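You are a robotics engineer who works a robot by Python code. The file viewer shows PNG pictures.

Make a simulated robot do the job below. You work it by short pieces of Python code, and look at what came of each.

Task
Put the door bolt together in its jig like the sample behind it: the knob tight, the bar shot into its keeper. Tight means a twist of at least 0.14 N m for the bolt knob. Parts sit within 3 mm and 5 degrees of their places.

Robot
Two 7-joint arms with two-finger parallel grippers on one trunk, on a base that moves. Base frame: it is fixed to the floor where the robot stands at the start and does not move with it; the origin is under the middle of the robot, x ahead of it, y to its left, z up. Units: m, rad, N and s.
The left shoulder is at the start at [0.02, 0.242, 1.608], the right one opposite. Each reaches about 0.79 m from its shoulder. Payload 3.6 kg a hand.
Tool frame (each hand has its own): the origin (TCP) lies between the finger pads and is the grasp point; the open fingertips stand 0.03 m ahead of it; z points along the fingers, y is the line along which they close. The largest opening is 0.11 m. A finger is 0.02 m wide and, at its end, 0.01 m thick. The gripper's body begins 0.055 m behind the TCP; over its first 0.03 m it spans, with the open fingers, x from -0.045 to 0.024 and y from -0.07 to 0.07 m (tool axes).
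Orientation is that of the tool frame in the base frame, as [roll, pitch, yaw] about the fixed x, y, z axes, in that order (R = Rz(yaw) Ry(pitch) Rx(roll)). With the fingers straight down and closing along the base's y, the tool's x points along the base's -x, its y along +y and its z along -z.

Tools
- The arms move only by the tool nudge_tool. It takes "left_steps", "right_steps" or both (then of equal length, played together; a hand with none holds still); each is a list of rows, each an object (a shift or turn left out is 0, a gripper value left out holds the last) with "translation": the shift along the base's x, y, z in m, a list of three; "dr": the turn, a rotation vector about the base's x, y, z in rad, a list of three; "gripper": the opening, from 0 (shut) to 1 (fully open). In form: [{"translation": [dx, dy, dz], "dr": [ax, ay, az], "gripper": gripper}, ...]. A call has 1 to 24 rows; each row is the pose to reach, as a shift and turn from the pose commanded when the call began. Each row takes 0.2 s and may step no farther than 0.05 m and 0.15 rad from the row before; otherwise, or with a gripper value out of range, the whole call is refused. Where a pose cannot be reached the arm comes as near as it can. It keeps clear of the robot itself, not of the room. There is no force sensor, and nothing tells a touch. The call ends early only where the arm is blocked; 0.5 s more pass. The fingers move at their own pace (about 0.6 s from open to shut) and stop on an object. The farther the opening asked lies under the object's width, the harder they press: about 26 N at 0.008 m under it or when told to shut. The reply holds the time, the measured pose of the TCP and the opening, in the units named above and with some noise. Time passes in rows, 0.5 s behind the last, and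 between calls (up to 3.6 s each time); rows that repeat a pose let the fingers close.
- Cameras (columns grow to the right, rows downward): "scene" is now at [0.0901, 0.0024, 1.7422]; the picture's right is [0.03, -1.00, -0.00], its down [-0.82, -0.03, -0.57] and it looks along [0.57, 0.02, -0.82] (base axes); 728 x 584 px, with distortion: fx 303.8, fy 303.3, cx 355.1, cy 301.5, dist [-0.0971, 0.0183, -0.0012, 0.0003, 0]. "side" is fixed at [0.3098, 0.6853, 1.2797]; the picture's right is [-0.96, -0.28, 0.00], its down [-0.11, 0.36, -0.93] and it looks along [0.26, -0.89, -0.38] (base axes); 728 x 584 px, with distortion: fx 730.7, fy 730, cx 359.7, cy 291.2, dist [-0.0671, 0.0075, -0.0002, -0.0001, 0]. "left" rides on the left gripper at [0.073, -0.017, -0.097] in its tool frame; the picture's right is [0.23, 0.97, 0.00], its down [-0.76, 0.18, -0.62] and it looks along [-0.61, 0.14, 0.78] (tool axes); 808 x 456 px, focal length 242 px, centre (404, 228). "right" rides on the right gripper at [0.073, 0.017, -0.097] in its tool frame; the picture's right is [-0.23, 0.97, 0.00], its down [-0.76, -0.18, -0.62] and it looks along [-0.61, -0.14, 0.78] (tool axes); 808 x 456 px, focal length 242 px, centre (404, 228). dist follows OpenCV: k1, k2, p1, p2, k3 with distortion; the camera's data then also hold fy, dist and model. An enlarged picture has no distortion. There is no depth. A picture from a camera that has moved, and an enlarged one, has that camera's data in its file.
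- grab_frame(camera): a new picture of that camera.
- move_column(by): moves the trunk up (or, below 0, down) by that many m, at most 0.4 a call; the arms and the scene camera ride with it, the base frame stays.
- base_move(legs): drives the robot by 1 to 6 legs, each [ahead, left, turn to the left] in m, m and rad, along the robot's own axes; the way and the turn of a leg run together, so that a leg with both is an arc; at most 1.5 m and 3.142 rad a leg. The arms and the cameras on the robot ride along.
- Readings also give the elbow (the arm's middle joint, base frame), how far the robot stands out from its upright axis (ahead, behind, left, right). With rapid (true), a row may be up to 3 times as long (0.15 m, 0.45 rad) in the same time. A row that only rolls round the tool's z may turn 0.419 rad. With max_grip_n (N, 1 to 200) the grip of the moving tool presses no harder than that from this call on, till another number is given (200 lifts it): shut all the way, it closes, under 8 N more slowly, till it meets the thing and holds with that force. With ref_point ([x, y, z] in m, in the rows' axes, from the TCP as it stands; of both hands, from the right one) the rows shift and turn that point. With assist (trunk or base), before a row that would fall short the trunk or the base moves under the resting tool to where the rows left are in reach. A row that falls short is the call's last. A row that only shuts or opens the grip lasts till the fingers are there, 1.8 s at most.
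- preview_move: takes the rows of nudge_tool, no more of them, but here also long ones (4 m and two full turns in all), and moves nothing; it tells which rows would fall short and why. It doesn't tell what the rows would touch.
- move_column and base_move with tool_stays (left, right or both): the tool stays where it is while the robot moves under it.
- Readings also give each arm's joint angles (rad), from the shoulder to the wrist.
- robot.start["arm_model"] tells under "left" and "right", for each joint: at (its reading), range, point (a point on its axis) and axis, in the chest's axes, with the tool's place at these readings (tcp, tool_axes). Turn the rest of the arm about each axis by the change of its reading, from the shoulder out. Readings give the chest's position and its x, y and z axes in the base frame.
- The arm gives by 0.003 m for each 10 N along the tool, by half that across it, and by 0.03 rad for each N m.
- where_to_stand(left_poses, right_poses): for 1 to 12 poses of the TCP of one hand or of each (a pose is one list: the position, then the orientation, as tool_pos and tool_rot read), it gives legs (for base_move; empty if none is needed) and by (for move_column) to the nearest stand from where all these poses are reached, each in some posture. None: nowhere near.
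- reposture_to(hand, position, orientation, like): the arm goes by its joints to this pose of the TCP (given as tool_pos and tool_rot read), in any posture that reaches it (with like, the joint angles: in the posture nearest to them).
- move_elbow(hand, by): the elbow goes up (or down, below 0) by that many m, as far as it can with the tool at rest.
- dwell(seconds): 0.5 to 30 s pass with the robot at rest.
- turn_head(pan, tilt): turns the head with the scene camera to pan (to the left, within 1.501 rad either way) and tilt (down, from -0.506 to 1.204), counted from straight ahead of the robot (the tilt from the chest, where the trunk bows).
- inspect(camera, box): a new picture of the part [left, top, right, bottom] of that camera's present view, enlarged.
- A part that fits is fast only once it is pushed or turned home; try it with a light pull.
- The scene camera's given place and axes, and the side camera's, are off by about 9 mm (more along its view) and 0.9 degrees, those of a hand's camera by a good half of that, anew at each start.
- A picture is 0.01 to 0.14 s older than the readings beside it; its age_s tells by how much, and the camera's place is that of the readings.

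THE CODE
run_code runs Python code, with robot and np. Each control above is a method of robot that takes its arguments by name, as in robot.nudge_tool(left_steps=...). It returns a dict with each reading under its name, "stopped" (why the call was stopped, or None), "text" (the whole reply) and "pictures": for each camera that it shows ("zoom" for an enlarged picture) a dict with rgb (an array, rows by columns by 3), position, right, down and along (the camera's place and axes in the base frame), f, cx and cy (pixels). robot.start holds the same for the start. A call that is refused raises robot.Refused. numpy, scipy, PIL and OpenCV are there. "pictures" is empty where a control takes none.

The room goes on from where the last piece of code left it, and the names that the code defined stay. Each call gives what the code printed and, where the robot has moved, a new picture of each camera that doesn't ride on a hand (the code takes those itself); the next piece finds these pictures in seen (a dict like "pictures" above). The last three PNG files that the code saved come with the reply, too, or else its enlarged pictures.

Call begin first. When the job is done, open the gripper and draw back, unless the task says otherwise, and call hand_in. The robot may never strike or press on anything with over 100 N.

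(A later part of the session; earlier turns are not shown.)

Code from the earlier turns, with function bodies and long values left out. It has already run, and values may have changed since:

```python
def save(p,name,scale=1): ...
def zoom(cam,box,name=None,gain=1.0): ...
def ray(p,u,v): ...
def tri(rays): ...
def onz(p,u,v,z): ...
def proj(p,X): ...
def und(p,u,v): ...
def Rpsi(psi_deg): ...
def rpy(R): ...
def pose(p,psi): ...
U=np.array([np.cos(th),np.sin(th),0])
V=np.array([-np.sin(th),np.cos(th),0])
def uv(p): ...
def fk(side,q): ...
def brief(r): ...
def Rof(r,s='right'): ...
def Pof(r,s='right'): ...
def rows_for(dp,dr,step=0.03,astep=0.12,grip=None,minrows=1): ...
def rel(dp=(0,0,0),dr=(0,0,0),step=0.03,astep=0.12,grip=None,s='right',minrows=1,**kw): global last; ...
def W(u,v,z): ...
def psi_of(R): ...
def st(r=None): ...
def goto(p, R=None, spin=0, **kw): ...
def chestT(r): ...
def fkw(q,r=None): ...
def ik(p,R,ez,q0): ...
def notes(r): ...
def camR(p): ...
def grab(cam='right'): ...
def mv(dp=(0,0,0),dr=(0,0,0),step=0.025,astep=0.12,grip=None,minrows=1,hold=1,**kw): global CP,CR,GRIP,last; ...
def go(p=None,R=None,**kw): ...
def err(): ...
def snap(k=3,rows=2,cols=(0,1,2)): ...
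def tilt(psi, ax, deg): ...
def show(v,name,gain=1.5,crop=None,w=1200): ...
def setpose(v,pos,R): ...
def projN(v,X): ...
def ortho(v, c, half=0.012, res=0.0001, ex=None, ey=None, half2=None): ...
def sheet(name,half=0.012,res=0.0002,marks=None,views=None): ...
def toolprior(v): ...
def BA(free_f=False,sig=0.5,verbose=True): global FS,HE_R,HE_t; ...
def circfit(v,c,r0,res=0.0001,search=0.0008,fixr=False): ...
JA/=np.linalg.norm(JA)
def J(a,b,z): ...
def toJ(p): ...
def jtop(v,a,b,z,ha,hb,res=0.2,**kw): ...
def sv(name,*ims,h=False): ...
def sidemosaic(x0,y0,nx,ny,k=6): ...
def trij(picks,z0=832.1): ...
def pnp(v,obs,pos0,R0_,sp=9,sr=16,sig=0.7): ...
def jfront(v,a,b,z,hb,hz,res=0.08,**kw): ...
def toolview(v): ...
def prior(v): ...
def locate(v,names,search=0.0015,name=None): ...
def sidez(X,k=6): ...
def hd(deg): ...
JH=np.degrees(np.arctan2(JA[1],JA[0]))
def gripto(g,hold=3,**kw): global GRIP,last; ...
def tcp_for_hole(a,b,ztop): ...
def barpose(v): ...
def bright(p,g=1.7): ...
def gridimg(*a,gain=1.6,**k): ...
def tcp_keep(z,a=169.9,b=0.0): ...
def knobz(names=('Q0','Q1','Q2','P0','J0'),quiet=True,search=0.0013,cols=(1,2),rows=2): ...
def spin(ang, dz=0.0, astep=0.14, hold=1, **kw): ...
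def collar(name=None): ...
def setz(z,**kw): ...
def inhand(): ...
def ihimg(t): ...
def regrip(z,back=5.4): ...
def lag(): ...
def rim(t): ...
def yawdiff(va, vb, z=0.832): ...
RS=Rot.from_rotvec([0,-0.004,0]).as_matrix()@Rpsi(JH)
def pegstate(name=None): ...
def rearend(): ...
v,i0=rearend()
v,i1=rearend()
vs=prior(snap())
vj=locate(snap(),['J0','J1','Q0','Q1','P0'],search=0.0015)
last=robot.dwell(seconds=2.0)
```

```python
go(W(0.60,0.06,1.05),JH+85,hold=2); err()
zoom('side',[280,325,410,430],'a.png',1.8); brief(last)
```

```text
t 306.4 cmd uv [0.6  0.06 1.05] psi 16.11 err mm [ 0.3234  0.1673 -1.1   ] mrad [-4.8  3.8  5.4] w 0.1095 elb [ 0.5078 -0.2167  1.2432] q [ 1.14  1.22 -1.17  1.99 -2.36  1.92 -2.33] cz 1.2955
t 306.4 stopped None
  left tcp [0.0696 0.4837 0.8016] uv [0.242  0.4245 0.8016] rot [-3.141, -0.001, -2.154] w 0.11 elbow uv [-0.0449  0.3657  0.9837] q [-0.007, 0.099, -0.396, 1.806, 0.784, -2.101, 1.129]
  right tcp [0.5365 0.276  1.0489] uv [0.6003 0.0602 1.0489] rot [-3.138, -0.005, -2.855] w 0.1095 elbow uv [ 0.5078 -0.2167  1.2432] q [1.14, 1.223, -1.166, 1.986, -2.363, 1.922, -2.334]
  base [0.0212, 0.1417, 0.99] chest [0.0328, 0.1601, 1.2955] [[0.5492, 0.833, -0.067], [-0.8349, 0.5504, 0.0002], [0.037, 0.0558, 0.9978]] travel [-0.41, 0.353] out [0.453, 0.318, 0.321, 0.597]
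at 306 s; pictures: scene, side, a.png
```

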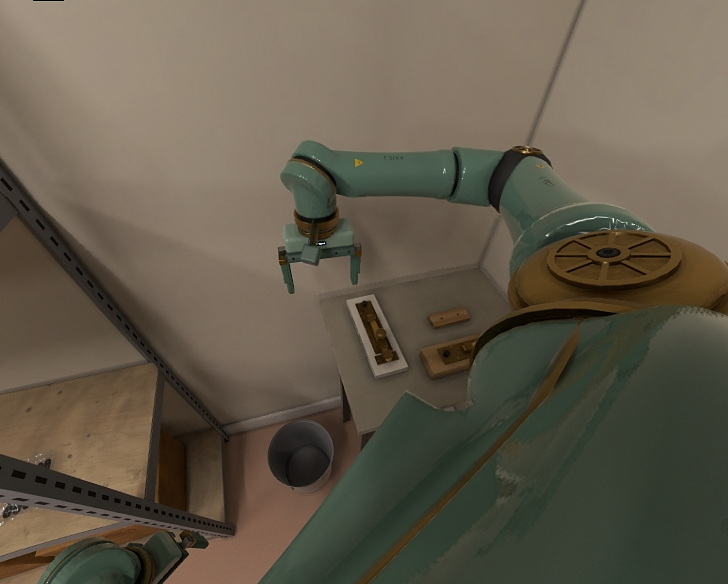

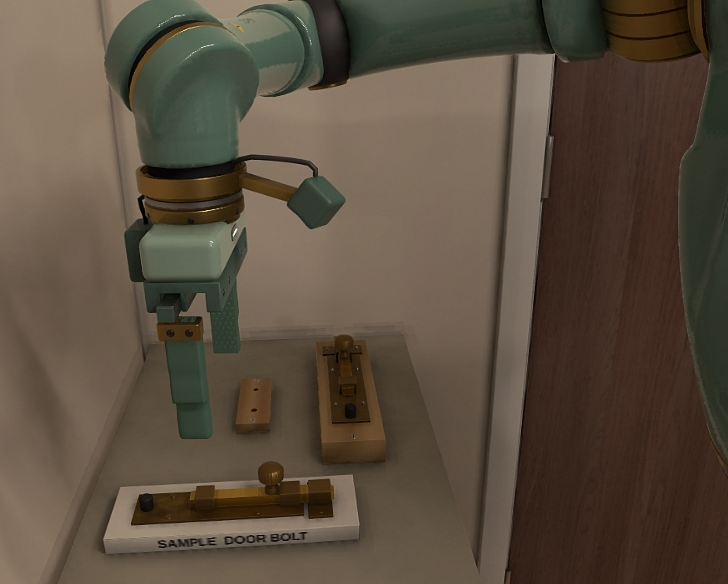

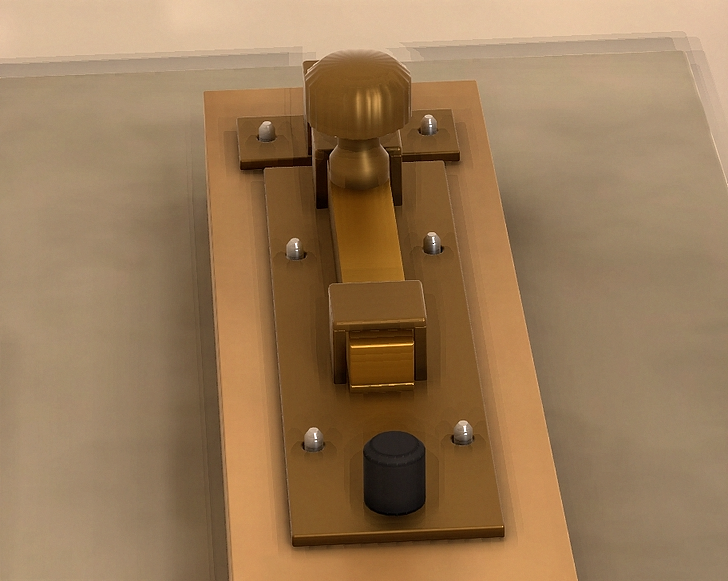

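Request:
hand_in()

```text
Handed in.
```

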